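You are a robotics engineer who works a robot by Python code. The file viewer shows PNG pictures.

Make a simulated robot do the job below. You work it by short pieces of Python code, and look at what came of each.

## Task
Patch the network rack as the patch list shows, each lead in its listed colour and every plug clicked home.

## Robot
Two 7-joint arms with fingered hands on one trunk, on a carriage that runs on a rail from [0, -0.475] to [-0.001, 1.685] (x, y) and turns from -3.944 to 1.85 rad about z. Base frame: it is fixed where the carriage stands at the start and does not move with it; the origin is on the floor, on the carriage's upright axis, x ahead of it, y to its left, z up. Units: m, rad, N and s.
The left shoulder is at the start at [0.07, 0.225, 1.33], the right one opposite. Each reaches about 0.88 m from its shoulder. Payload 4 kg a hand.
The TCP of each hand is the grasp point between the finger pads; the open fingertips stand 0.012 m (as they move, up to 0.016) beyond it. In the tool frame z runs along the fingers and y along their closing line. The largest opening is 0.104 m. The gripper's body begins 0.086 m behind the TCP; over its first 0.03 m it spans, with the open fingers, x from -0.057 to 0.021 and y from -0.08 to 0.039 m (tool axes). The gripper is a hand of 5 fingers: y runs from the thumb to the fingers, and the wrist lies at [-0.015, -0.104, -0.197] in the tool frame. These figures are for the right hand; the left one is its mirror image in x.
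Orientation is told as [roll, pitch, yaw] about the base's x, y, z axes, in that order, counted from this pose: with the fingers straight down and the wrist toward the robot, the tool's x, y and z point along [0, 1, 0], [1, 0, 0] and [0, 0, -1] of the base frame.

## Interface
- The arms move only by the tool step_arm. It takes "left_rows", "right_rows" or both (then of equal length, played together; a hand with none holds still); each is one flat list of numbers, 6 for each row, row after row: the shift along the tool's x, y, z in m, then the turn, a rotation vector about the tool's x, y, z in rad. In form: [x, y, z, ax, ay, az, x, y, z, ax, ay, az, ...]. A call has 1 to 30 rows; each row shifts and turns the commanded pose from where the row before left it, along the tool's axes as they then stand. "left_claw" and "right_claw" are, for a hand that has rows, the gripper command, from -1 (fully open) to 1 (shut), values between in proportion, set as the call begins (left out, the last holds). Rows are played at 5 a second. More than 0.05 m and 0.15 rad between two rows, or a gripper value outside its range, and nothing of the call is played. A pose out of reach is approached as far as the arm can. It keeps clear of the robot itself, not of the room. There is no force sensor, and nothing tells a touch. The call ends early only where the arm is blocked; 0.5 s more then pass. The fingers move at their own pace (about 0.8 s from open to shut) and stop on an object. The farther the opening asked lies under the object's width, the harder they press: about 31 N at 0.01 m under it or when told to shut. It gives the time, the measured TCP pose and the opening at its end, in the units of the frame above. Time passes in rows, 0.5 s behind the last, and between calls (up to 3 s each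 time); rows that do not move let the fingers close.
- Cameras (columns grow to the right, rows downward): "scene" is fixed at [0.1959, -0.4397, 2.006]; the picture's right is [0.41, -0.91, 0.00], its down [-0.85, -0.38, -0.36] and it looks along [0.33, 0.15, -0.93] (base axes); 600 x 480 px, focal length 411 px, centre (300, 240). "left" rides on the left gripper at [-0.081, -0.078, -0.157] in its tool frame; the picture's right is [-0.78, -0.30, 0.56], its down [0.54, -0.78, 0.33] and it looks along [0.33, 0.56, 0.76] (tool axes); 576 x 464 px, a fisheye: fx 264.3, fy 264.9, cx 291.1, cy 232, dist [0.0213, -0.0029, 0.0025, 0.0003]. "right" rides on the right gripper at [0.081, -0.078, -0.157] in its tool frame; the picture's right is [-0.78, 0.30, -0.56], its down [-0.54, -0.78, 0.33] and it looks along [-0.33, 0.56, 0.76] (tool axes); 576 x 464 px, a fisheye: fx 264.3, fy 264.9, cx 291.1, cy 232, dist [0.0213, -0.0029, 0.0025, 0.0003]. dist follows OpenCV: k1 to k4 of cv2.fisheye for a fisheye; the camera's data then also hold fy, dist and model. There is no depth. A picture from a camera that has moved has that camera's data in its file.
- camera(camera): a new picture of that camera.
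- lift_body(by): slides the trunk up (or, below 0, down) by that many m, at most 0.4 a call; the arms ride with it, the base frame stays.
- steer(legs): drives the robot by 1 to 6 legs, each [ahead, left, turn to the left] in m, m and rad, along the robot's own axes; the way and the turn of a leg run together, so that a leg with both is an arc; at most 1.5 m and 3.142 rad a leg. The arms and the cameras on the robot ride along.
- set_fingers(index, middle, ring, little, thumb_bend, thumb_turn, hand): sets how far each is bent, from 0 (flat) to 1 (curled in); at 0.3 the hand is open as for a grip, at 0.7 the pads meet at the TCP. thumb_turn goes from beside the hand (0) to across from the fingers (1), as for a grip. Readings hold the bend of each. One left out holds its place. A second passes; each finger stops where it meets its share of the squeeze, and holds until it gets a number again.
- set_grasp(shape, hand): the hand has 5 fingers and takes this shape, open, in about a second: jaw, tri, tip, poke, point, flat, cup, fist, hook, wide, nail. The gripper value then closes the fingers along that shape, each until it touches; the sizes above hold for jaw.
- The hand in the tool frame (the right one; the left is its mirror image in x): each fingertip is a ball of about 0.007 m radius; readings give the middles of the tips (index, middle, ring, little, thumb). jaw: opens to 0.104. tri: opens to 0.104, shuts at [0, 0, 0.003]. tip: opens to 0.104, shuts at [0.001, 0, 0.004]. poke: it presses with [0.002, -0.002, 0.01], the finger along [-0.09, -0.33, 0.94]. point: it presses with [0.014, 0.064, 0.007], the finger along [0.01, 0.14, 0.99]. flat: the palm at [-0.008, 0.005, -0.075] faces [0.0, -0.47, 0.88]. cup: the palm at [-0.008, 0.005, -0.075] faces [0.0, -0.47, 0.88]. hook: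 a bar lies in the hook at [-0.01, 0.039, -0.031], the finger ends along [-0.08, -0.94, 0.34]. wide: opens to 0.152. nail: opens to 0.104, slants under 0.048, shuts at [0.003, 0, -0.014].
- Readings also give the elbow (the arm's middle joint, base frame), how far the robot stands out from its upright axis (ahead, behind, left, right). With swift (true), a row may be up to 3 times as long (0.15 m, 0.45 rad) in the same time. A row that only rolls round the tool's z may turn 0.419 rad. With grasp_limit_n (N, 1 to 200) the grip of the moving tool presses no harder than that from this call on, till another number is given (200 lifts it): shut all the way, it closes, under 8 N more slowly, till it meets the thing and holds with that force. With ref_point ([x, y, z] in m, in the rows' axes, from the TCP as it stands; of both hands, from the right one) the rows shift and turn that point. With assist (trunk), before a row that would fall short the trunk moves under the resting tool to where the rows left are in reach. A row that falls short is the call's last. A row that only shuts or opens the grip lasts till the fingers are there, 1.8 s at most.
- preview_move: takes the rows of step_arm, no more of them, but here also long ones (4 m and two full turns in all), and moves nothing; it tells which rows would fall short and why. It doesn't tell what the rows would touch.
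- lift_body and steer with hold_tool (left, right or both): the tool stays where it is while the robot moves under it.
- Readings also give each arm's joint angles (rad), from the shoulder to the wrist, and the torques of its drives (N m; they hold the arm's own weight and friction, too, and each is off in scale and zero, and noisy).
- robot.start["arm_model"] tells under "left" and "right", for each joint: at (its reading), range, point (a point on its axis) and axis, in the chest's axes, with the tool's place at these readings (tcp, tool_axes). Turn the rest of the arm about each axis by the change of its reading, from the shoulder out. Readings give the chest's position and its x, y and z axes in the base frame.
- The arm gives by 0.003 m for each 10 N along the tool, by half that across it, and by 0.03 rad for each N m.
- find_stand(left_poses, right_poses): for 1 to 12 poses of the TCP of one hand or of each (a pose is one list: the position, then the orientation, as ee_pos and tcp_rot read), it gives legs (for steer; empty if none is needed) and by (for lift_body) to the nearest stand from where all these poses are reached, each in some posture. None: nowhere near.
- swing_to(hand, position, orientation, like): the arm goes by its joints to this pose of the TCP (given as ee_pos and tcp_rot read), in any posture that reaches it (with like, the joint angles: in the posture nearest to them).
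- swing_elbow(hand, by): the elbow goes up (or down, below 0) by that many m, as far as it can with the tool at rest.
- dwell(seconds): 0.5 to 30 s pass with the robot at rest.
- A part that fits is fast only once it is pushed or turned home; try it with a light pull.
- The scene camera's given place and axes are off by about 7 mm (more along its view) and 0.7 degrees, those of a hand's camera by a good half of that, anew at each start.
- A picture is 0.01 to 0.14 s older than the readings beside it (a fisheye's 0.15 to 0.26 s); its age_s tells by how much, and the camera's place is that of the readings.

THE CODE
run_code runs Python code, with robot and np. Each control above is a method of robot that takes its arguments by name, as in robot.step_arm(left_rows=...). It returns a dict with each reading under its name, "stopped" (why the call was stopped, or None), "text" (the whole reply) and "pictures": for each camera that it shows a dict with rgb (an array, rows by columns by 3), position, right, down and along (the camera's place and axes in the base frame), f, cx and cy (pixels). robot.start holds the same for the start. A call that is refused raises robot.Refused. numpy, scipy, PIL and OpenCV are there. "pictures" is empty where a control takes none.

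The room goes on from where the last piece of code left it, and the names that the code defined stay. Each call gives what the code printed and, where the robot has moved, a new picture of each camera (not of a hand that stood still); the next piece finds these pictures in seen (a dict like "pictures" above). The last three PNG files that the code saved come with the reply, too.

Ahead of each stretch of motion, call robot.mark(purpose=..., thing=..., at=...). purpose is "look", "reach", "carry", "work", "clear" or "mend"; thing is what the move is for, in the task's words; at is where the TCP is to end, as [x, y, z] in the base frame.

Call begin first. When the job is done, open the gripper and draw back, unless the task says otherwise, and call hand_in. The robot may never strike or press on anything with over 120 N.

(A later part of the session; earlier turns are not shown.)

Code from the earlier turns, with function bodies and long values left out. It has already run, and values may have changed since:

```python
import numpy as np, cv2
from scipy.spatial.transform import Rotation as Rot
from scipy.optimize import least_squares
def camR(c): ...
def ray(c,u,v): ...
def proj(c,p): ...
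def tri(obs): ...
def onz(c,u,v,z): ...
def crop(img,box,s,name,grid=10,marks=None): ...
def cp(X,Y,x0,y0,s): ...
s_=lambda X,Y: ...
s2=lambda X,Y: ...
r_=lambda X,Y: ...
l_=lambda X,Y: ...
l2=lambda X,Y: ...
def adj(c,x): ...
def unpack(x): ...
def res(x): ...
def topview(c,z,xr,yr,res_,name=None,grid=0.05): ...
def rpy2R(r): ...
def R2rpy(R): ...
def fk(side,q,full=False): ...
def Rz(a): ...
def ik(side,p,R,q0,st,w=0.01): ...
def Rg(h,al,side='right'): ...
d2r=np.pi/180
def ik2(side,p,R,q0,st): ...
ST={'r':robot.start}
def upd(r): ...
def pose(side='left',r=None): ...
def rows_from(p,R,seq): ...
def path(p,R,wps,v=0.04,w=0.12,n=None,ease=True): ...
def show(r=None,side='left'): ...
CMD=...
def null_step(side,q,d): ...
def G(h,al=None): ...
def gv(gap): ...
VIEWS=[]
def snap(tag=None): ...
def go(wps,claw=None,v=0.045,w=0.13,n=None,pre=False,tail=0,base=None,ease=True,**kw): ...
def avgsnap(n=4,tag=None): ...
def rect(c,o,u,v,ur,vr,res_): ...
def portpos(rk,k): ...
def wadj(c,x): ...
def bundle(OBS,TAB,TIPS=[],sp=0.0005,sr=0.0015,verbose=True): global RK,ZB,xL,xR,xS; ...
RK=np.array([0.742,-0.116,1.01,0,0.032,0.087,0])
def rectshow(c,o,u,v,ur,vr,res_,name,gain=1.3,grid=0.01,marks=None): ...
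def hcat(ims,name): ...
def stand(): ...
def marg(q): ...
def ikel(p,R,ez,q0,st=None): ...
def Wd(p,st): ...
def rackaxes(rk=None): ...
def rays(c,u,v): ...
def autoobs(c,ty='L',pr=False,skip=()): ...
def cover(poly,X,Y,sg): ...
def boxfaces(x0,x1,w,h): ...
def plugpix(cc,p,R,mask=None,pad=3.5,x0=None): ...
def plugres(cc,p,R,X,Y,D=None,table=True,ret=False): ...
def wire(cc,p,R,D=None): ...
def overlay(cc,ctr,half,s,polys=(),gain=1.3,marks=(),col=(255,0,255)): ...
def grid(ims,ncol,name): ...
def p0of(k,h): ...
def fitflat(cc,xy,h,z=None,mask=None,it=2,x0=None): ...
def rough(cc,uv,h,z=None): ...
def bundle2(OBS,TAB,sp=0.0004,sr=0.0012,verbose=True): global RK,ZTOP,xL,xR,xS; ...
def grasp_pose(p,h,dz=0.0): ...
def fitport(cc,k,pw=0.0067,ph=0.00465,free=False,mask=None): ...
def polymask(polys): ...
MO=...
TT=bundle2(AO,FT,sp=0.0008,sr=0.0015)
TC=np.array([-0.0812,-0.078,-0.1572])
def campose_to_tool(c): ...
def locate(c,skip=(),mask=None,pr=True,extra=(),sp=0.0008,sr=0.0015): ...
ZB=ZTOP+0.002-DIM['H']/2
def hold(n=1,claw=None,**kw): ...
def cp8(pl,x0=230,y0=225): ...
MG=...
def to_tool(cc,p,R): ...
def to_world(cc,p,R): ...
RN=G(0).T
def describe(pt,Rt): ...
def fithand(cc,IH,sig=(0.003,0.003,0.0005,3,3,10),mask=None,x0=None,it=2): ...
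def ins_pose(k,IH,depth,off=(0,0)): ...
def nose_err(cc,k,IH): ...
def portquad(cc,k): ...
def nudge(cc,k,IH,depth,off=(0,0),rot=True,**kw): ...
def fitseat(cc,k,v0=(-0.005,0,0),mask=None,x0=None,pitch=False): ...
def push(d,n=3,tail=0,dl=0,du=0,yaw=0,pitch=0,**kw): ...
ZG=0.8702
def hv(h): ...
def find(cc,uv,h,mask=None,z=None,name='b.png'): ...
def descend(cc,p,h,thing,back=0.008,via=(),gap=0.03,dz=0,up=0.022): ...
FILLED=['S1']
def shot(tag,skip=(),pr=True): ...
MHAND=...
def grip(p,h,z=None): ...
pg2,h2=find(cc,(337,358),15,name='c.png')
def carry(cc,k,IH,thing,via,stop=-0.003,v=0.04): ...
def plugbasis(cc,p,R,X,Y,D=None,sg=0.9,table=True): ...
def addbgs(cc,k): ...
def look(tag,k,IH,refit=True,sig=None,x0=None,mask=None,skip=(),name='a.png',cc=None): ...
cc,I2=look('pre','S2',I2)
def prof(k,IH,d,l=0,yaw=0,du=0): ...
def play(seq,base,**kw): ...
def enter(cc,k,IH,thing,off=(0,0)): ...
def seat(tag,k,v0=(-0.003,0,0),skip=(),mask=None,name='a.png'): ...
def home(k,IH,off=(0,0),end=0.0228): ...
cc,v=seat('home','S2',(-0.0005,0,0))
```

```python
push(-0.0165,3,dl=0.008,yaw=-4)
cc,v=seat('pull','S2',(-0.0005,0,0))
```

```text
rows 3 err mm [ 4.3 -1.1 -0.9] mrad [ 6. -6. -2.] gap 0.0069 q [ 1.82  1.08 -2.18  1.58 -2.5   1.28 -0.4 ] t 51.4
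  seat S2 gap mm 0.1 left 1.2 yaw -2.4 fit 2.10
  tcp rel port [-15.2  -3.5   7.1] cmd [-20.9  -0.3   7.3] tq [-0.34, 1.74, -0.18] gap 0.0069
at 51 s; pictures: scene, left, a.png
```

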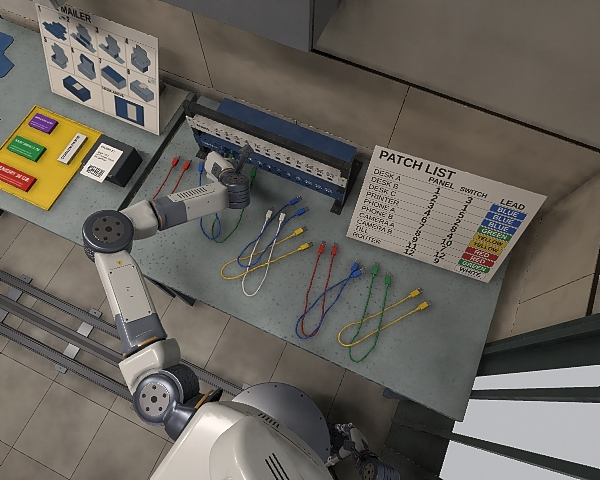

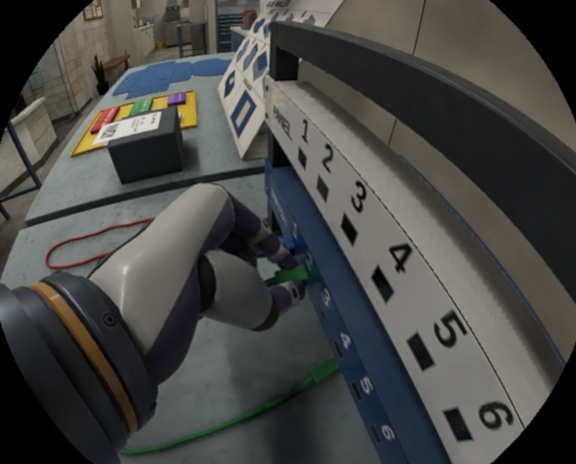

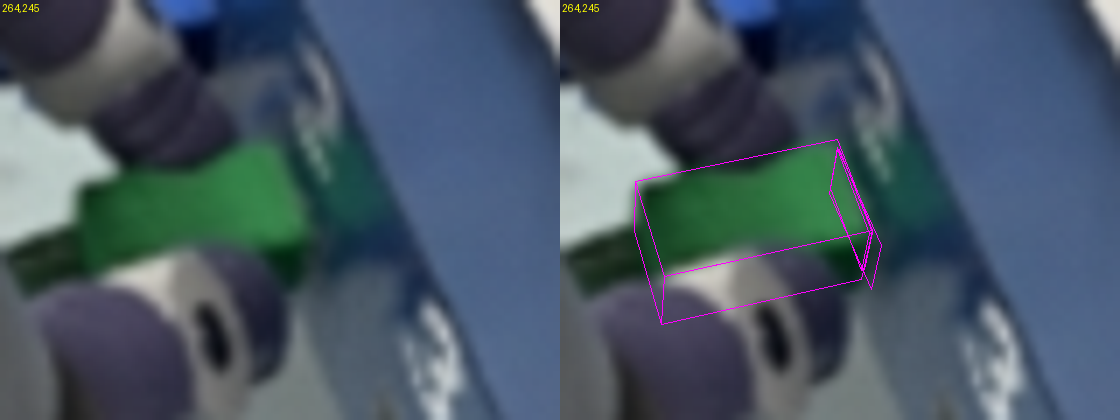

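```python
FILLED.append('S2')
def release(cc,thing,gap=0.021,wps=(),nxt=None,at=None,v=0.04,claw2=None):
    p,R=cc['tool']; pc,Rc=CMD['left']
    robot.mark(purpose='clear',thing=thing,at=[float(a) for a in p+[-0.014,0,0.02]])
    p1=p+[-0.002,0,0]
    play([(p1,R)]*2,(pc,Rc),left_claw=gv(gap))
    seq=[(p1+[-0.004,0,0.006],R),(p1+[-0.014,0,0.02],R)]
    if wps:
        seq+=path(*seq[-1],list(wps),v=v,w=0.13)
        t=robot.preview_move(left_rows=rows_from(p1,R,seq))['text']
        if 'every row is in reach' not in t: print(t); raise RuntimeError('reach')
        robot.mark(purpose='reach',thing=nxt,at=[float(a) for a in (wps[-1][0] if at is None else at)])
    r=play(seq,(p1,R)); print('  released, q',np.round(r['left_joint angles'],2),'el',r['left_elbow'],'t',r['clock'])
release(cc,'green plug in switch port 2',wps=[(np.array([0.69,-0.03,0.945]),G(10))],nxt='green lead, other plug',at=[0.726,-0.046,0.871])
cc=shot('hov'); crop(cc['rgb'],(180,150,420,400),4,'a.png',grid=20)
print(proj(cc,pg2-hv(h2)*0.0115))
pg2,h2=find(cc,proj(cc,pg2-hv(h2)*0.0115+[0,0,0.002]),h2)
```

```text
released, q [ 1.84  1.   -2.14  1.66 -2.34  1.53 -0.21] el [0.3421, 0.0343, 1.1929] t 54.9
  locate ['P1', 'P2', 'P3', 'P4', 'P5', 'P6', 'P7', 'S3', 'S4', 'S5', 'S6', 'S7'] [-1.   1.8  0.1  0.5  0.  -3.2] rms 0.52 tcp [ 0.6912 -0.0298  0.9447]
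[324.23629705 325.7521598 ]
  plug [ 0.7438 -0.0431  0.8646] 15.7 fit 1.1
at 55 s; pictures: scene, left, a.png, b.png
```

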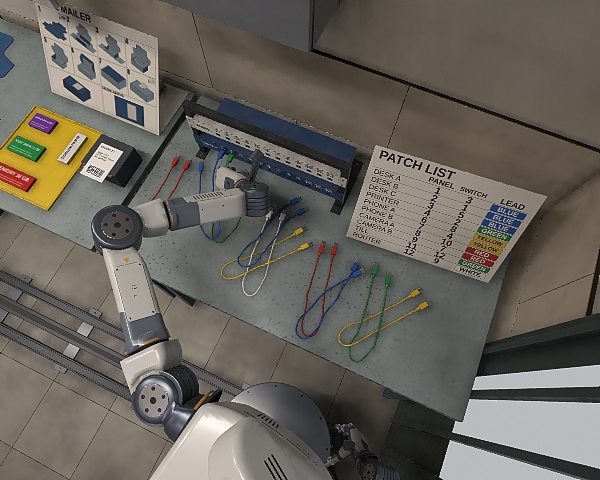

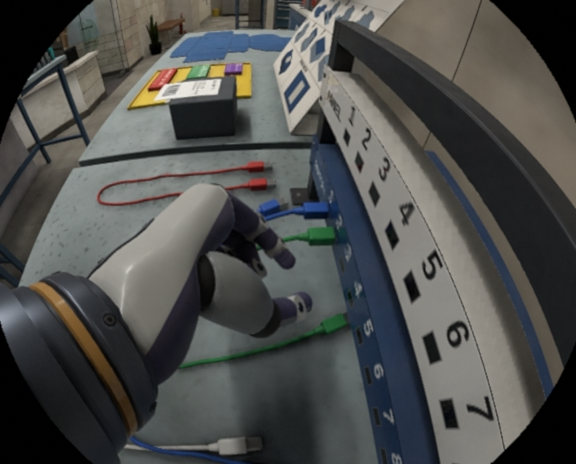

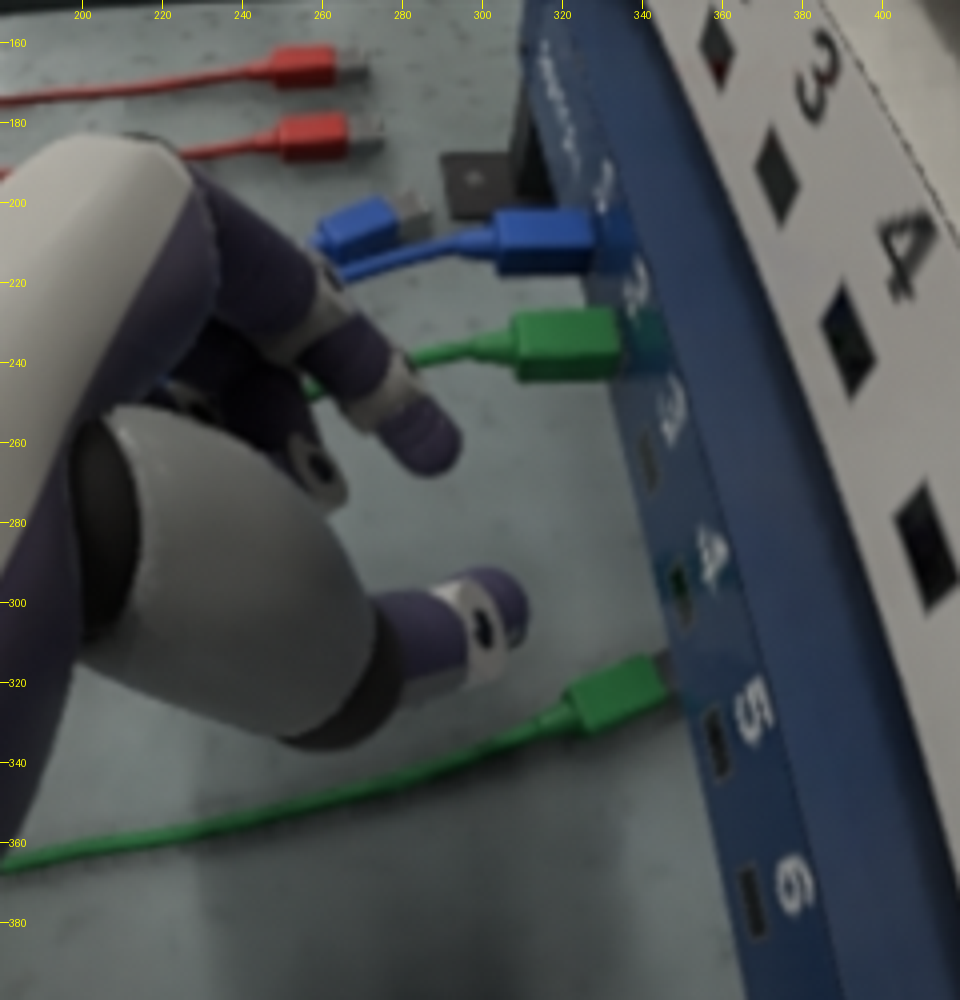

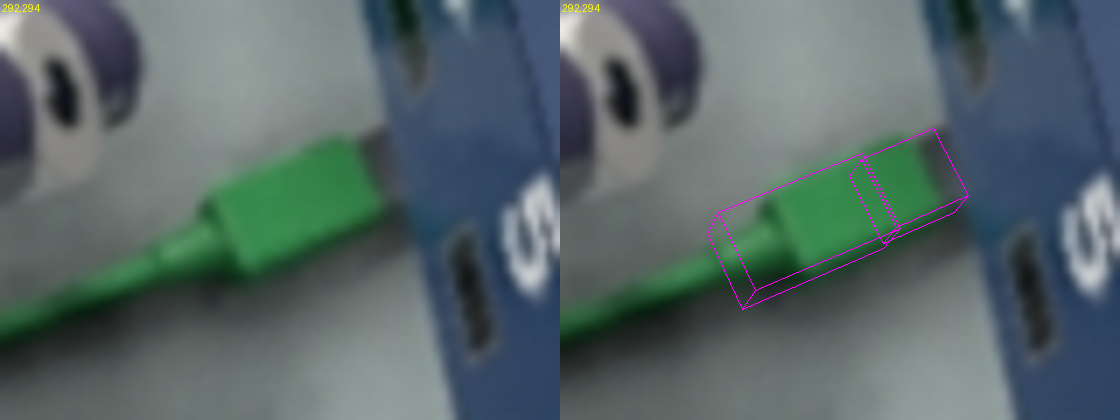

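```python
Msw=MO|polymask([[(345,300),(356,350),(400,350),(400,300)]])
pg2,h2=find(cc,(333.5,323.5),15,mask=Msw)
GB=0.0155
tp,tR=grasp_pose(pg2,h2-3); tp[2]=ZG
print(tp,'cam',tp+tR@TC,'thumb base',tp+tR@[-0.024,-0.03,-0.06],'index pip',tp+tR@[-0.017,0.035,-0.035])
```

```text
plug [ 0.7511 -0.0414  0.8646] 14.6 fit 0.76
[ 0.73374633 -0.04499499  0.8702    ] cam [ 0.71133117 -0.12919933  1.04281654] thumb base [ 0.71998915 -0.07843241  0.93158957] index pip [ 0.71744623 -0.01260551  0.90793894]
at 55 s; pictures: b.png
```

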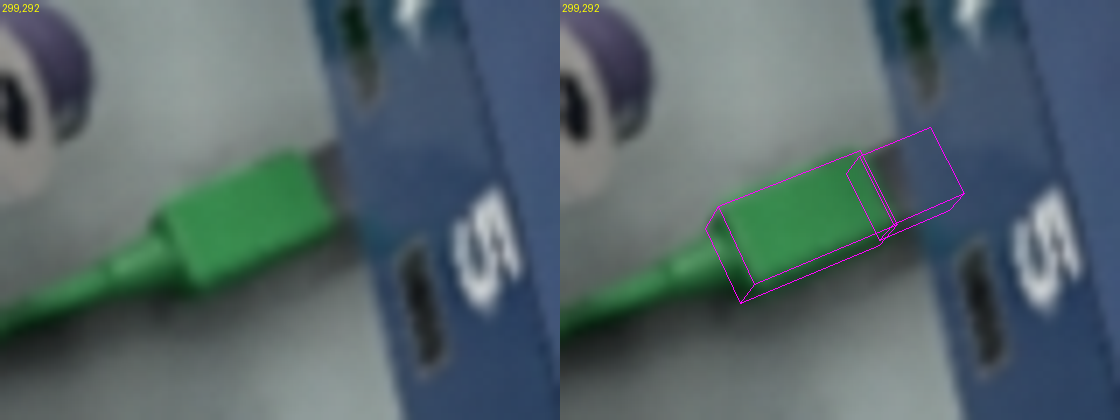

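```python
GB=0.014
descend(cc,pg2,h2-1,'green lead, other plug',back=0.02,up=0.025)
MGs=MG
cc,IH=grip(pg2,h2)
```

```text
down: err [-1.7  0.8  2.2] [-2.  7. -5.] q [ 1.64  0.8  -2.11  1.36 -2.31  1.43 -0.14] gap 0.0289
  gap 0.0077 tips [-0.001, 0.0113, 0.0045] [-0.0019, -0.0118, 0.0022] tq [15.94, -0.81, 4.5, -1.12, -0.53, 0.61, -0.12] t 57.6
  locate ['P2', 'P3', 'P4', 'P5', 'P6', 'P7', 'S6', 'S7'] [ 1.1  1.3  1.4  0.9 -0.5 -0.1] rms 0.4 tcp [ 0.7358 -0.0458  0.8728]
  moved [ 0.1 -0.1  0. ] -1.4 ('plug in hand (fwd,left,up) mm', array([16.07,  0.57, -8.09]), 'roll,pitch(+down),yaw deg', array([ 0.1, -0.3, -0.2])) 1.13
at 58 s; pictures: scene, left, a.png
```

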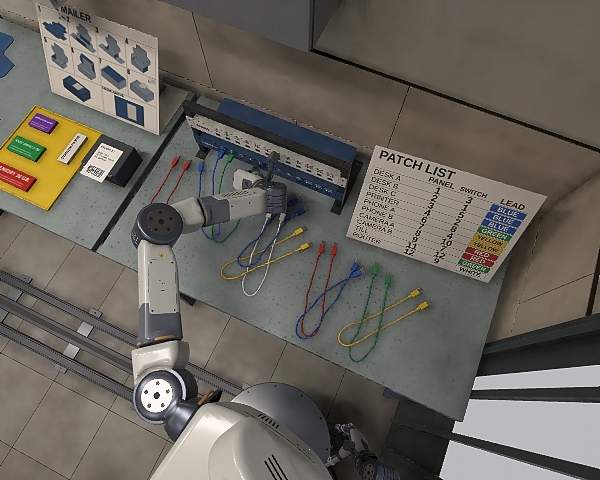

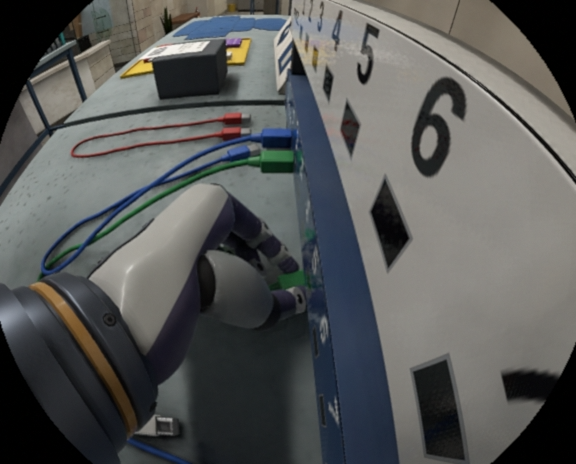

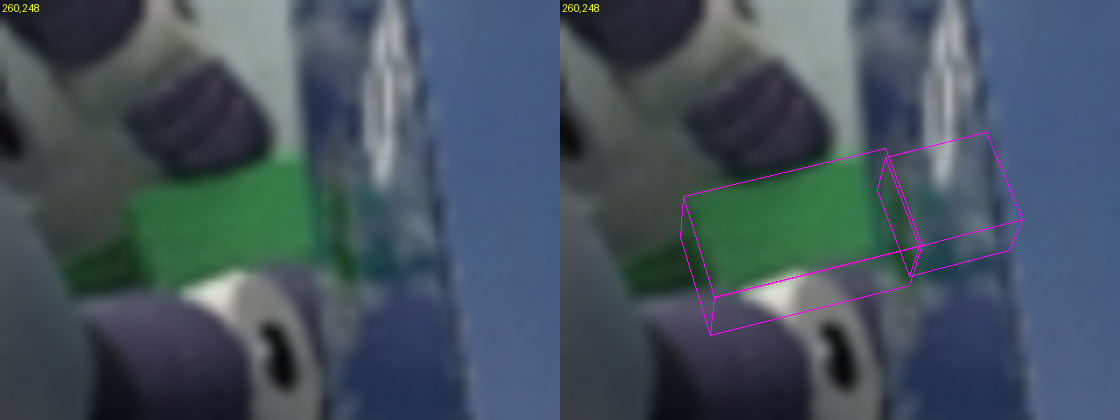

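```python
p,R=CMD['left']
carry(cc,'P4',IH,'green lead, plug to panel port 4',[(p-hv(14)*0.018+[0,0,0.012],R),(np.array([0.69,-0.05,0.905]),G(10)),(np.array([0.68,-0.046,0.98]),G(3))],v=0.03,stop=-0.0035)
cc,I2=look('pre','P4',IH)
```

```text
carry rows 10 q [ 1.96  1.05 -2.06  1.69 -2.31  1.49 -0.48] gap 0.0071 t 60.0
  locate ['P1', 'P2', 'P3', 'P5', 'P6', 'P7', 'P8', 'S5', 'S6', 'S7', 'S8', 'S9'] [-0.2 -0.5 -0.7  0.  -0.7 -0.1] rms 0.41 tcp [ 0.7079 -0.0457  1.0214]
  free [19.9  0.7 -7.8] [ 0.  -4.7 -6.4] 0.87
  in hand [19.7  0.7 -8. ] [ 0.1 -0.3 -4.5] fit 0.87 | nose (in,left,up) mm [-0.5 -2.5  0. ] rot deg [ 0.  -0.1 -4.6] tq [-1.13, 0.19, 0.0]
at 60 s; pictures: scene, left, a.png
```

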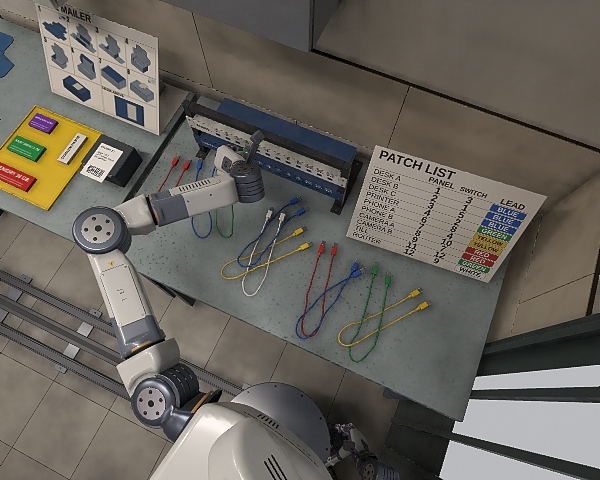

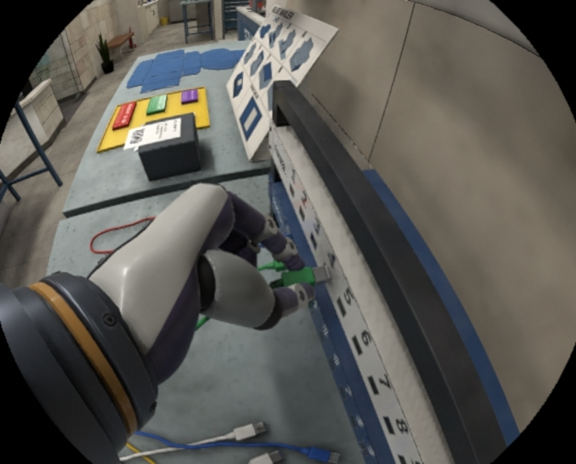

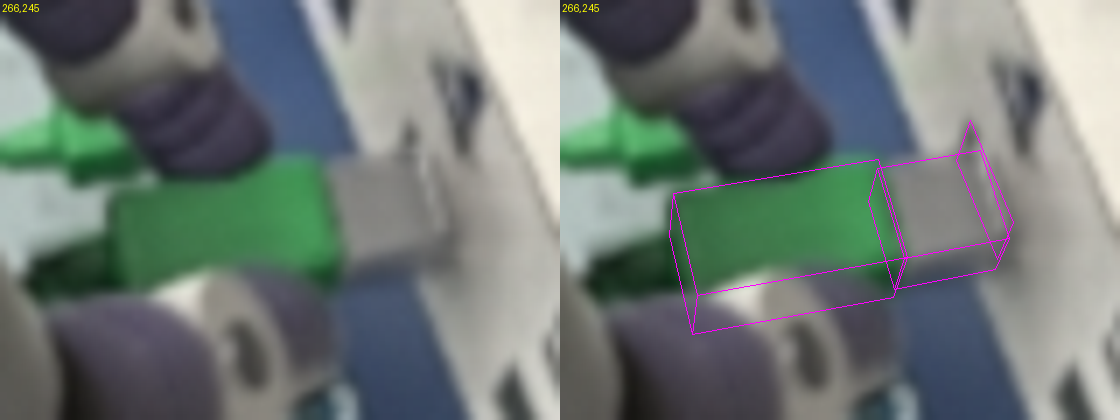

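```python
def fithand(cc,IH,sig=(0.003,0.003,0.0005,3,3,10),mask=None,x0=None,it=2,gb=0.0145):
    mask=MG if mask is None else mask
    g0=IH[0]-IH[1][:,0]*gb
    def T_(v):
        R=IH[1]@Rot.from_rotvec(v[3:]).as_matrix(); return g0+RN@v[:3]+R[:,0]*gb,R
    P_=lambda v:to_world(cc,*T_(v))
    sg=np.array(sig,float); sg[3:]*=d2r; v=np.zeros(6)
    for i in range(it):
        X,Y=plugpix(cc,*P_(v),mask,x0=x0)
        s=least_squares(lambda v:np.r_[plugres(cc,*P_(v),X,Y,table=False)/3,v/sg],v,x_scale=[1e-3]*3+[.05]*3,loss='soft_l1',f_scale=1.0,max_nfev=30); v=s.x
    sd=np.sqrt(np.diag(np.linalg.inv(s.jac.T@s.jac)))
    return T_(v),np.sqrt(np.mean(s.fun[:-6]**2))*3,np.r_[sd[:3]*1000,sd[3:]/d2r].round(2)
def ihs(I): return '%s %s'%(((RN.T@I[0])*1000).round(1),(Rot.from_matrix(RN.T@I[1]).as_rotvec()/d2r).round(1))
print(ST['r']['left_fingertips'])
ims=[]
PRE=[c for c in VIEWS if c['tag'] in('lift1','pre1','pre2','pre')]
for c,k,sk in zip(PRE,['S1','S1','S1','S2','S2','P4'],[(),(),(),('S1',),('S1',),('S1','S2')]):
    c_=locate(c,skip=(k,)+sk,mask=MHAND,pr=False,sp=0.001); addbgs(c_,k)
    I0=(RN@np.array([0.018,0,-0.0076]),RN)
    Ia,e,sd=fithand(c_,I0,(0.003,0.003,0.0001,4,15,15),it=3); print(c['tag'],k,ihs(Ia),round(e,2),sd,c['tips'][0],c['tips'][4])
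    ims.append(overlay(c_,(302,277),(28,20),7,wire(c_,*to_world(c_,*Ia)),gain=1.6))
grid(ims,3,'a.png')
overlay(cc,(304,277),(34,24),16,gain=1.6).save('b.png')
```

```text
[[-0.0054, 0.0109, 0.0043], [0.0097, -0.0023, -0.0592], [0.0264, -0.0043, -0.0663], [0.0369, -0.0058, -0.0709], [-0.0032, -0.0126, 0.0036]]
lift1 S1 [17.1 -1.  -6.6] [-0.4 -3.8 -3.3] 0.64 [0.09 0.1  0.11 1.15 1.25 0.58] [-0.0003  0.0103  0.0049] [-0.0004 -0.0131  0.0025]
pre1 S1 [16.7 -0.3 -8.1] [-0.   2.1 -1. ] 0.59 [0.1  0.09 0.1  1.04 1.02 0.49] [-0.0003  0.0103  0.0049] [-0.0004 -0.0131  0.0025]
pre2 S1 [16.7 -0.4 -8. ] [-0.4  1.6 -1.2] 0.58 [0.09 0.09 0.1  1.06 1.02 0.5 ] [-0.0003  0.0103  0.0049] [-0.0004 -0.0131  0.0025]
pre S2 [18.1  1.1 -7.9] [-4.9  1.4  1.9] 0.74 [0.1  0.09 0.1  1.06 0.99 0.51] [-0.0002  0.0115  0.0031] [-0.0026 -0.0122  0.003 ]
pre S2 [18.2  1.3 -7.8] [-4.9  1.   2.3] 0.79 [0.1  0.09 0.1  1.08 0.97 0.52] [-0.0002  0.0115  0.0031] [-0.0026 -0.0122  0.003 ]
pre P4 [19.4 -0.  -6.3] [-0.3 -5.2 -6.6] 0.89 [0.12 0.1  0.1  1.72 1.01 0.53] [-0.0054  0.0109  0.0043] [-0.0032 -0.0126  0.0036]
at 60 s; pictures: a.png, b.png
```

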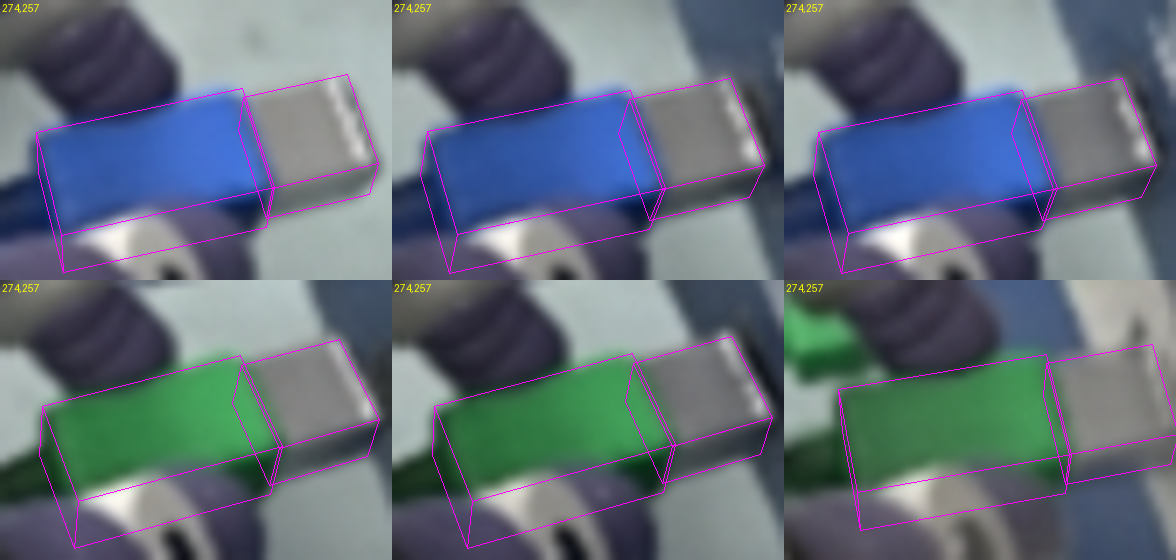

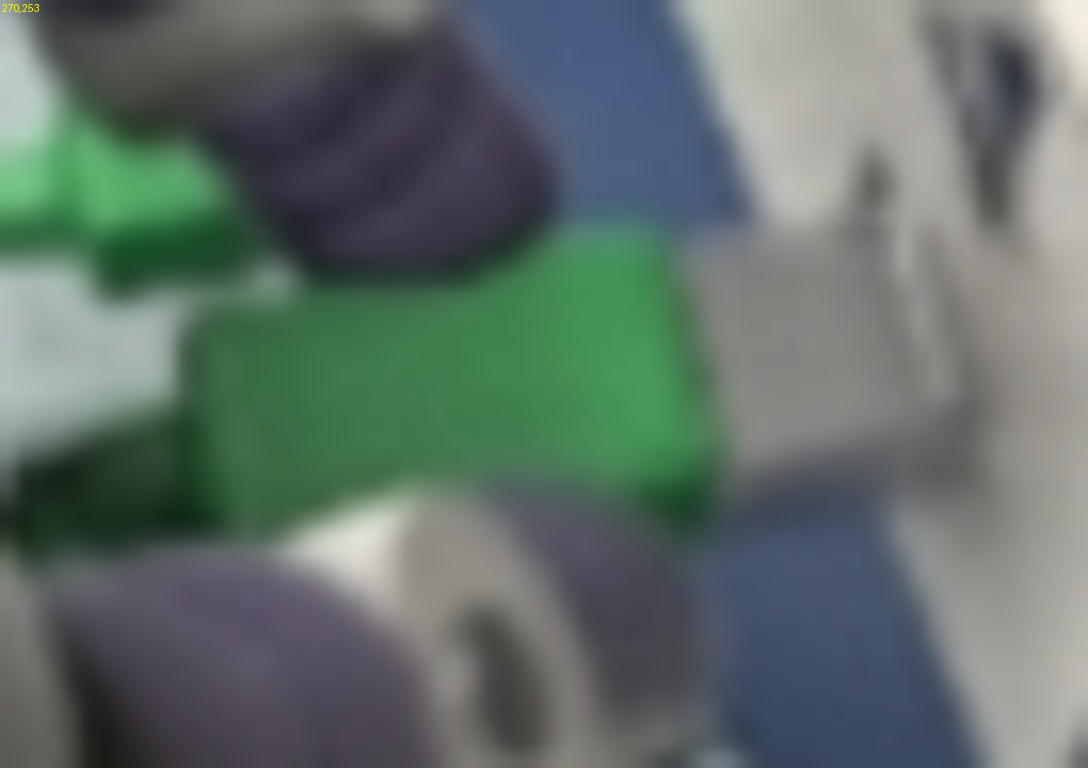

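```python
def fithand(cc,IH,sig=(0.003,0.003,0.0003,3,3,10),mask=None,x0=None,it=2,gb=0.0145,start=None):
    mask=MG if mask is None else mask
    g0=IH[0]-IH[1][:,0]*gb
    def T_(v):
        R=IH[1]@Rot.from_rotvec(v[3:]).as_matrix(); return g0+v[:3]+R[:,0]*gb,R
    P_=lambda v:to_world(cc,*T_(v))
    sg=np.array(sig,float); sg[3:]*=d2r; v=np.zeros(6)
    if start is not None: v=np.r_[start[0]-start[1][:,0]*gb-g0,Rot.from_matrix(IH[1].T@start[1]).as_rotvec()]
    for i in range(it):
        X,Y=plugpix(cc,*P_(v),mask,x0=x0)
        s=least_squares(lambda v:np.r_[plugres(cc,*P_(v),X,Y,table=False)/3,v/sg*2],v,x_scale=[1e-3]*3+[.05]*3,loss='soft_l1',f_scale=1.0,max_nfev=30); v=s.x
    return T_(v),np.sqrt(np.mean(s.fun[:-6]**2))*3,v
SIG=(0.004,0.004,0.0001,4,.2,15)
def fingermask(cc):
    p,R=cc['tool']; t=np.array(cc['tips']); m=MG.copy()
    return m
def look(tag,k,IH,sig=None,x0=None,mask=None,skip=(),name='a.png',cc=None):
    cc=cc or shot(tag,skip=(k,)+tuple(skip),pr=False); addbgs(cc,k)
    I2,e,v=fithand(cc,IH,sig or SIG,mask=mask,x0=x0,it=3)
    I3,e3,v3=fithand(cc,I2,(0.003,0.003,0.0001,4,15,15),mask=mask,x0=x0,it=1)
    d,w=nose_err(cc,k,I2); print('  in hand',ihs(I2),'fit',round(e,2),'shift',(v[:3]*1000).round(1),'| free',ihs(I3),'| tips',(cc['tips'][0]*1000).round(1),(cc['tips'][4]*1000).round(1))
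    print('  nose (in,left,up) mm',(d*1000).round(1),'rot deg',(w/d2r).round(1),'tq',ST['r']['left_joint torques'][4:],'ports',len(cc['obs']))
    a=overlay(cc,(306,275),(40,30),7,gain=1.6); b=overlay(cc,(306,275),(40,30),7,wire(cc,*to_world(cc,*I2))+[portquad(cc,k)],gain=1.6)
    grid([a,b],2,name); return cc,I2
IH=(IH[0]+RN@[0.0004,0,0],IH[1])
cc,I2=look('pre','P4',IH,cc=cc)
nudge(cc,'P4',I2,-0.0018,tail=1,w=0.05)
cc,I2=look('pre','P4',IH)
```

```text
in hand [19.  -0.2 -5.9] [-0.1 -0.3 -4.4] fit 0.85 shift [-3.4  0.3 -0. ] | free [18.9 -0.7 -4.7] [-0.4 -5.  -6.5] | tips [-5.4 10.9  4.3] [ -3.2 -12.6   3.6]
  nose (in,left,up) mm [-1.2 -3.4  2.1] rot deg [-0.2 -0.  -4.5] tq [-1.13, 0.19, 0.0] ports 12
  rows 4 err mm [-0.3  3.7 -0.9] mrad [-2. -2.  2.] gap 0.0065 q [ 1.96  1.02 -2.08  1.66 -2.28  1.54 -0.41] t 61.5
  in hand [18.2  4.8 -6.7] [-16.8  -0.3  17.5] fit 1.36 shift [-3.2 -0.1 -0. ] | free [18.2  3.9 -4.7] [-18.3  -8.4  13.3] | tips [-1.3 10.6  3.6] [ -8.4 -11.2   3. ]
  nose (in,left,up) mm [-4.3 10.9 -1.7] rot deg [-16.9  -0.8  21.9] tq [-0.84, 0.3, -0.15] ports 10
at 62 s; pictures: scene, left, a.png
```

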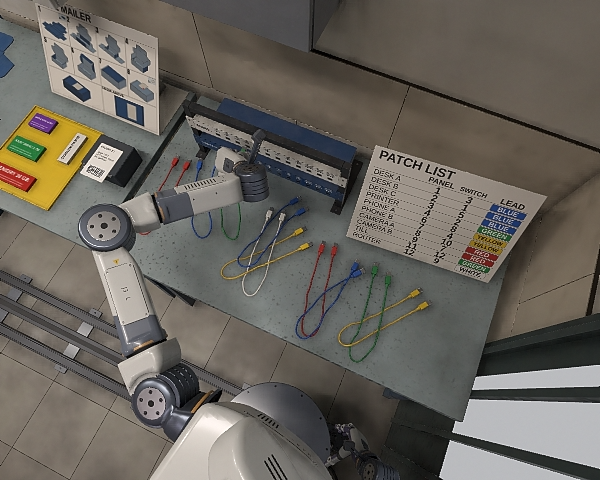

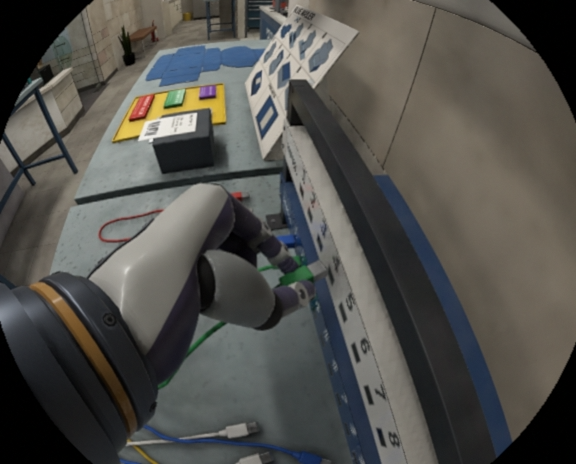

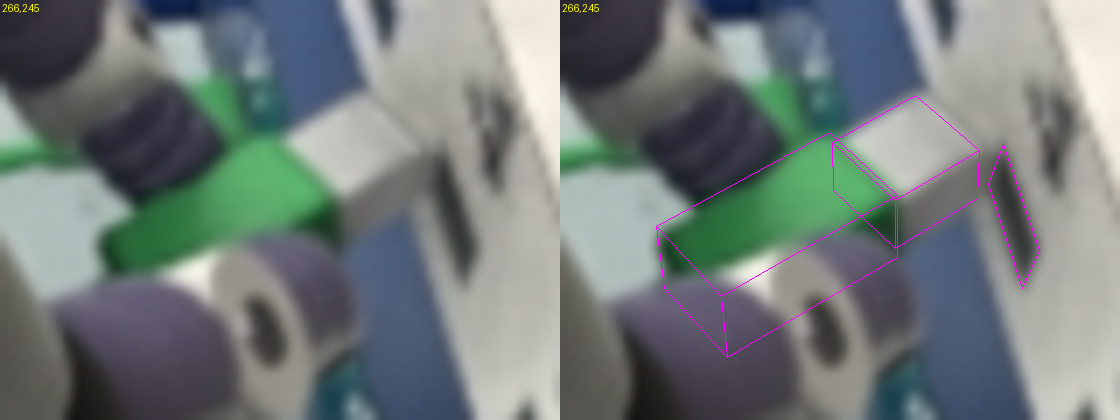

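```python
robot.mark(purpose='mend',thing='green plug twisted in the pinch',at=[float(a) for a in CMD['left'][0]])
hold(4,1.0,grasp_limit_n=12)
cc,I2=look('pre','P4',IH)
```

```text
gap 0.0072 tips [-0.0013, 0.0106, 0.0036] [-0.0008, -0.0128, 0.0028] tq [14.95, -3.99, 6.42, -1.29, -0.88, 0.28, -0.09] t 63.7
  in hand [16.4  0.6 -8.2] [ 2.7 -0.3 -0.4] fit 0.77 shift [ 0.1  0.1 -0. ] | free [16.3  0.5 -7.7] [ 3.4 -2.2 -1. ] | tips [-1.3 10.6  3.6] [ -0.8 -12.8   2.8]
  nose (in,left,up) mm [-5.1  3.  -2.7] rot deg [2.7 0.  4. ] tq [-0.88, 0.28, -0.09] ports 10
at 64 s; pictures: scene, a.png
```

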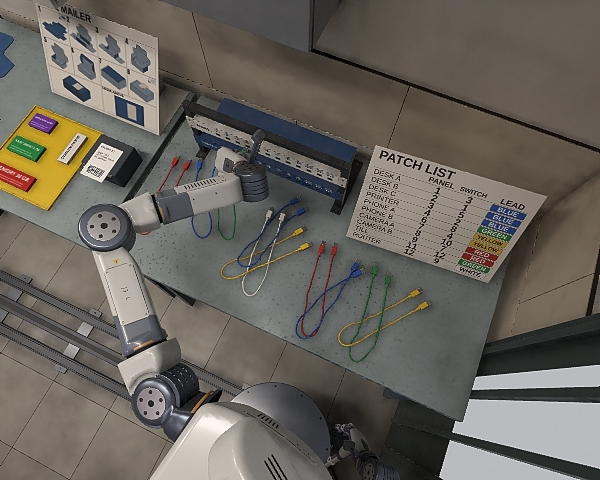

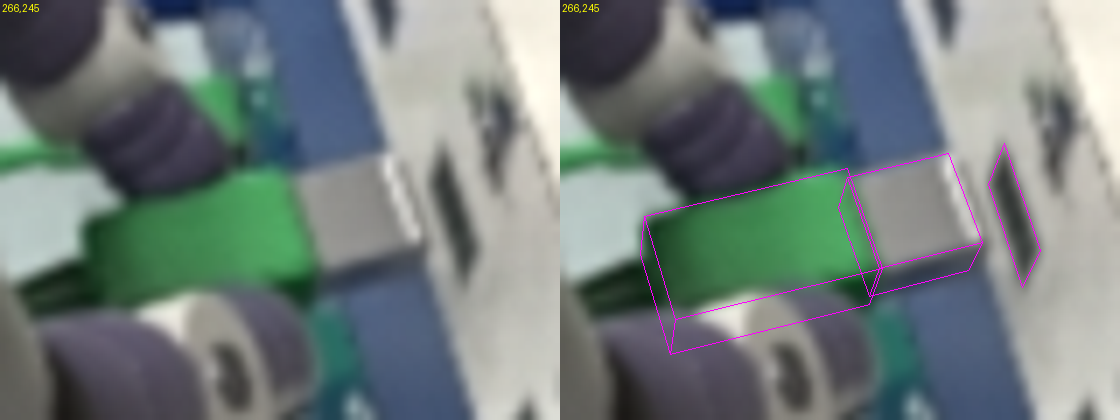

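```python
robot.mark(purpose='carry',thing='green lead, plug to panel port 4',at=[float(a) for a in ins_pose('P4',I2,0.012)[0]])
nudge(cc,'P4',I2,-0.0018,tail=1,w=0.05)
cc,I2=look('pre','P4',IH)
```

```text
rows 4 err mm [ 1.2  0.5 -1.8] mrad [2. 5. 2.] gap 0.0078 q [ 1.97  1.05 -2.07  1.66 -2.26  1.46 -0.48] t 65.2
  in hand [16.4  0.5 -8.1] [ 0.8 -0.3 -0.5] fit 0.65 shift [ 0.1 -0.  -0. ] | free [16.3  0.3 -7.7] [ 1.  -2.5 -1.3] | tips [-1.3 10.6  3.6] [ -0.8 -12.8   2.8]
  nose (in,left,up) mm [-0.3  0.8 -0.2] rot deg [-2.   0.3  0.3] tq [-0.9, 0.02, -0.13] ports 7
at 65 s; pictures: scene, left, a.png
```

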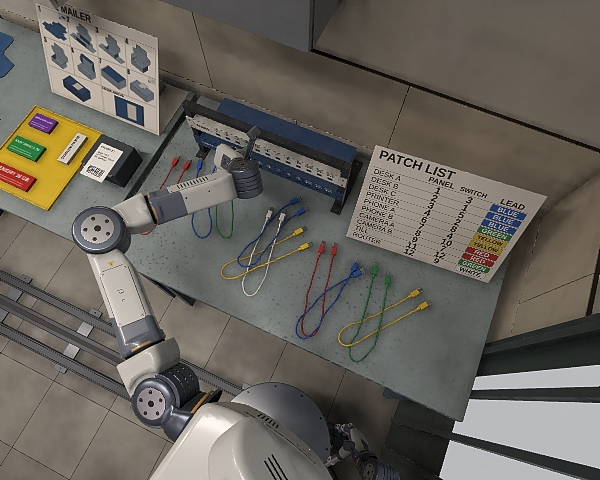

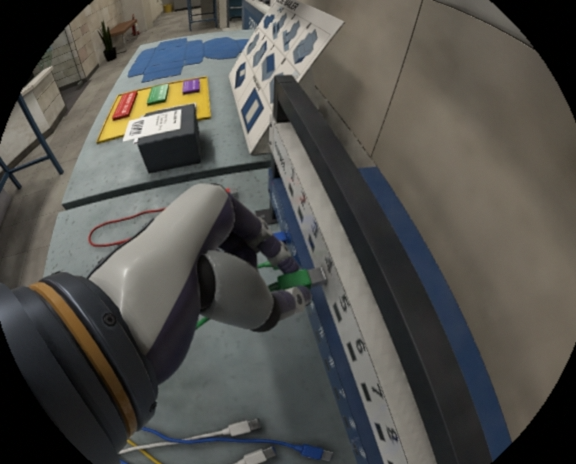

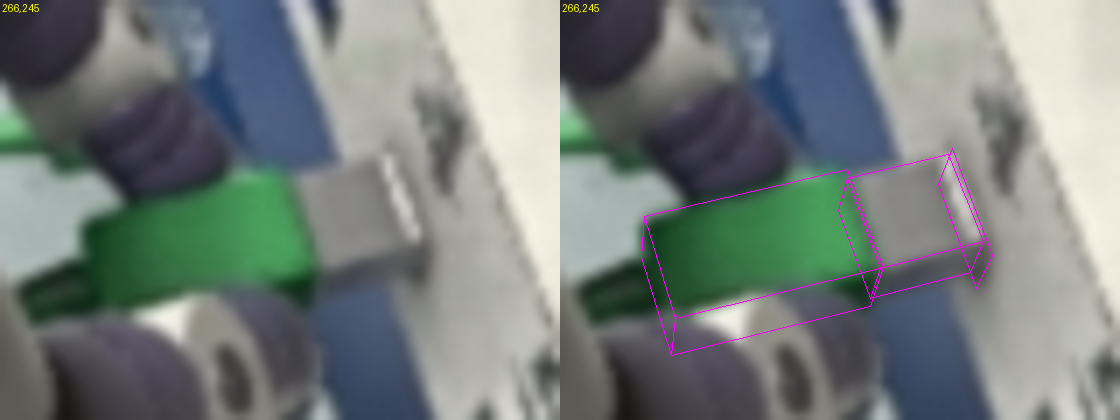

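```python
SIG=(0.004,0.004,0.0001,1.5,.2,15)
cc,v=enter(cc,'P4',I2,'green plug into panel port 4')
```

```text
seat P4 gap mm 8.0 left -0.0 yaw -0.2 fit 0.77
  tcp rel port [-23.6  -2.    9.2] cmd [-21.9  -1.7   8.2] tq [-1.43, -0.63, 0.07] gap 0.007
at 67 s; pictures: scene, left, a.png
```

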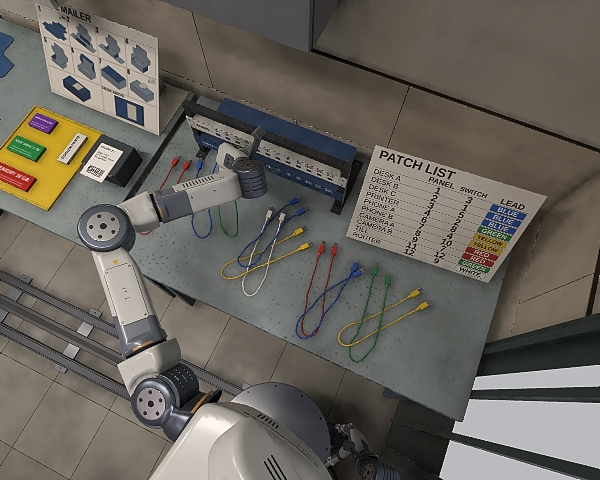

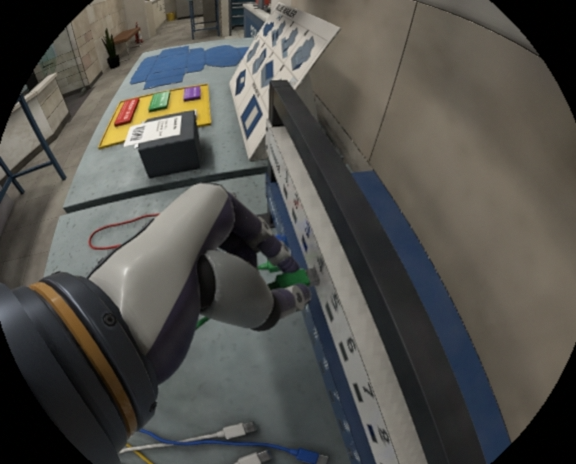

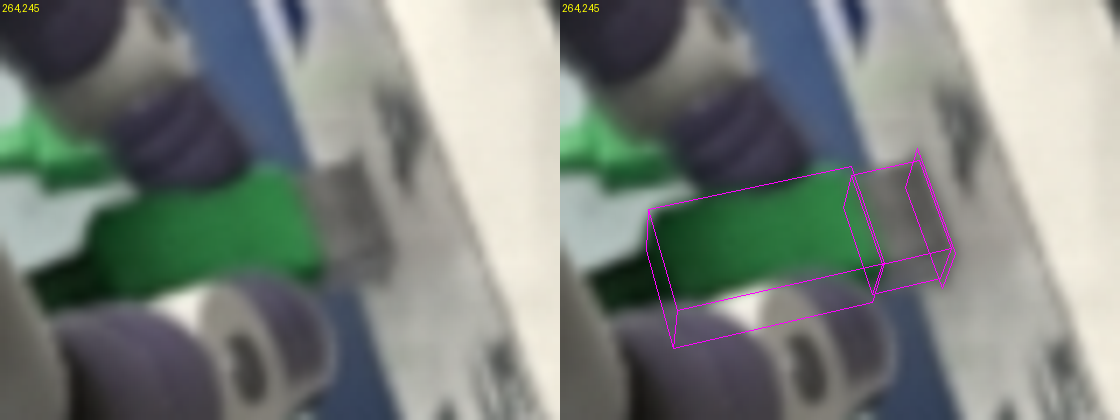

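```python
def home(k,IH,off=(0,0),end=0.024,N=20,kl=1.0):
    l,du=off
    play([prof(k,IH,0.0105,l-0.0024*kl,1.7,du),prof(k,IH,0.015,l-0.0035*kl,2.5,du),prof(k,IH,0.0195,l-0.0043*kl,3.0,du),prof(k,IH,end,l-0.005*kl,3.3,du)],CMD['left'],left_claw=1.0,grasp_limit_n=N)
    return seat('home',k,(-0.0005,0,0))
cc,v=home('P4',I2)
```

```text
seat P4 gap mm -0.3 left 2.5 yaw -0.3 fit 1.52
  tcp rel port [-11.   -2.6  11.9] cmd [-4.3 -5.6  8.2] tq [-1.96, -2.34, 0.06] gap 0.0076
at 69 s; pictures: scene, left, a.png
```

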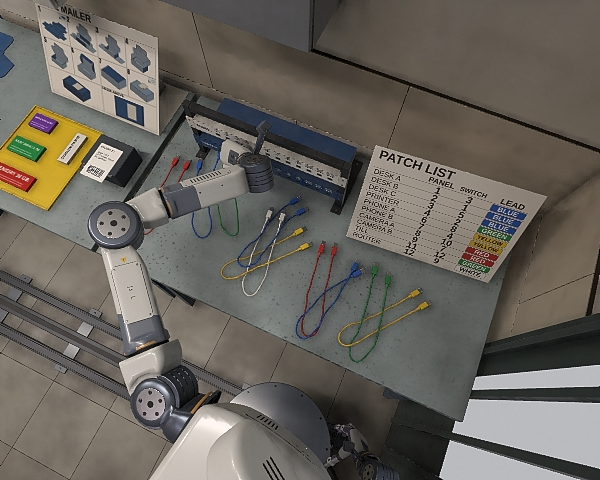

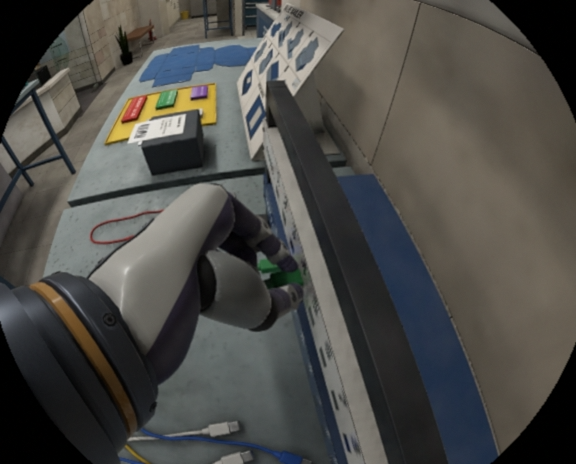

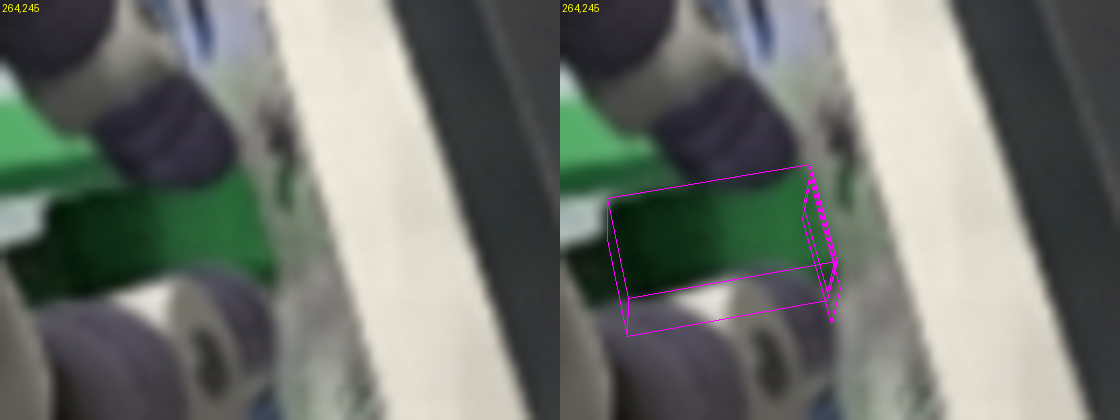

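```python
def pull(k,d=0.0175):
    push(-d,3,dl=0.0055,yaw=-3.3); return seat('pull',k,(-0.0005,0,0))
cc,v=pull('P4'); print([o[0] for o in cc['obs']])
```

```text
rows 3 err mm [ 5.6 -0.6 -2.7] mrad [ 5. -3. -1.] gap 0.0069 q [ 1.95  1.02 -2.06  1.63 -2.3   1.46 -0.48] t 69.6
  seat P4 gap mm 0.5 left 0.5 yaw 1.6 fit 1.35
  tcp rel port [-15.6  -1.7   7.4] cmd [-21.8   0.1   8.2] tq [0.14, 1.49, -0.35] gap 0.0069
['P1', 'P2', 'P3', 'P5', 'P6', 'P7', 'P8']
at 70 s; pictures: scene, left, a.png
```

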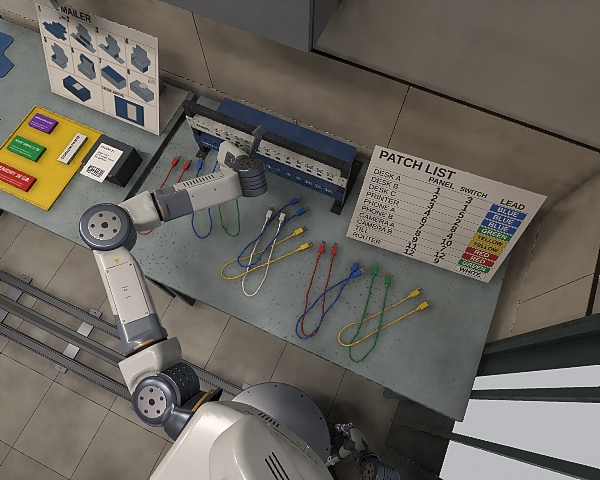

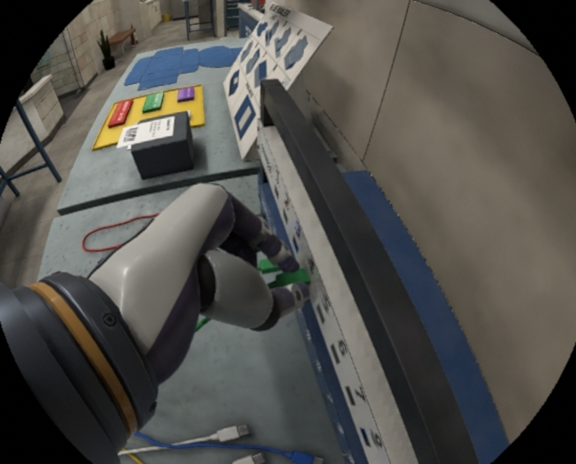

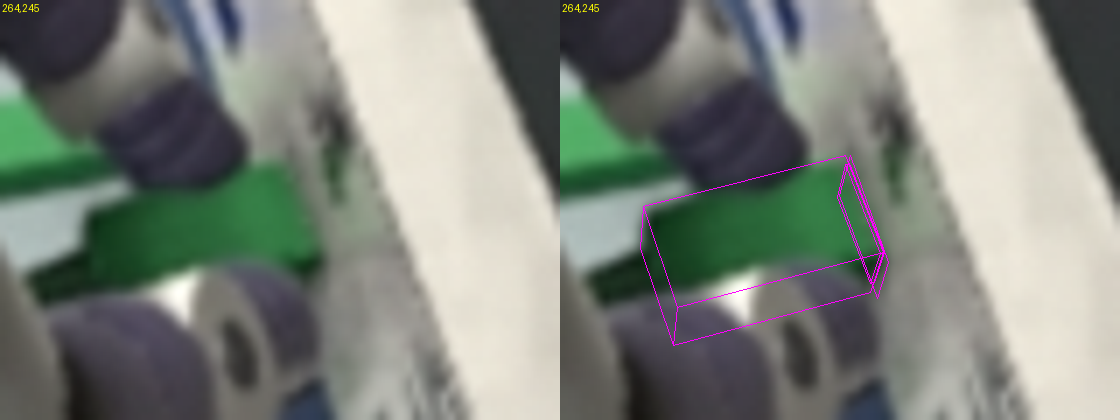

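```python
FILLED.append('P4')
release(cc,'green plug in panel port 4',gap=0.024,wps=[(np.array([0.69,-0.12,1.035]),G(-10)),(np.array([0.675,-0.175,0.945]),G(-30))],nxt='blue lead',at=[0.704,-0.2,0.871])
cc=shot('hov'); crop(cc['rgb'],(100,20,420,380),3,'a.png',grid=20)
print(proj(cc,np.r_[TT['b3t'],ZB]),proj(cc,np.r_[TT['b4t'],ZB]))
```

```text
released, q [ 1.83  1.07 -2.12  1.96 -2.56  1.2  -0.47] el [0.3245, 0.0508, 1.1917] t 72.6
  locate ['P1', 'P2', 'P5', 'P6', 'P7', 'P8', 'P9', 'P10', 'P11', 'P12', 'S3', 'S4', 'S5', 'S6', 'S7', 'S8', 'S9', 'S10', 'S11', 'S12'] [ 1.  -0.5  1.5 -0.1 -0.3  7.2] rms 0.43 tcp [ 0.6723 -0.1753  0.9458]
[324.04692616 309.85963516] [334.88241577 347.37375277]
at 73 s; pictures: scene, left, a.png
```

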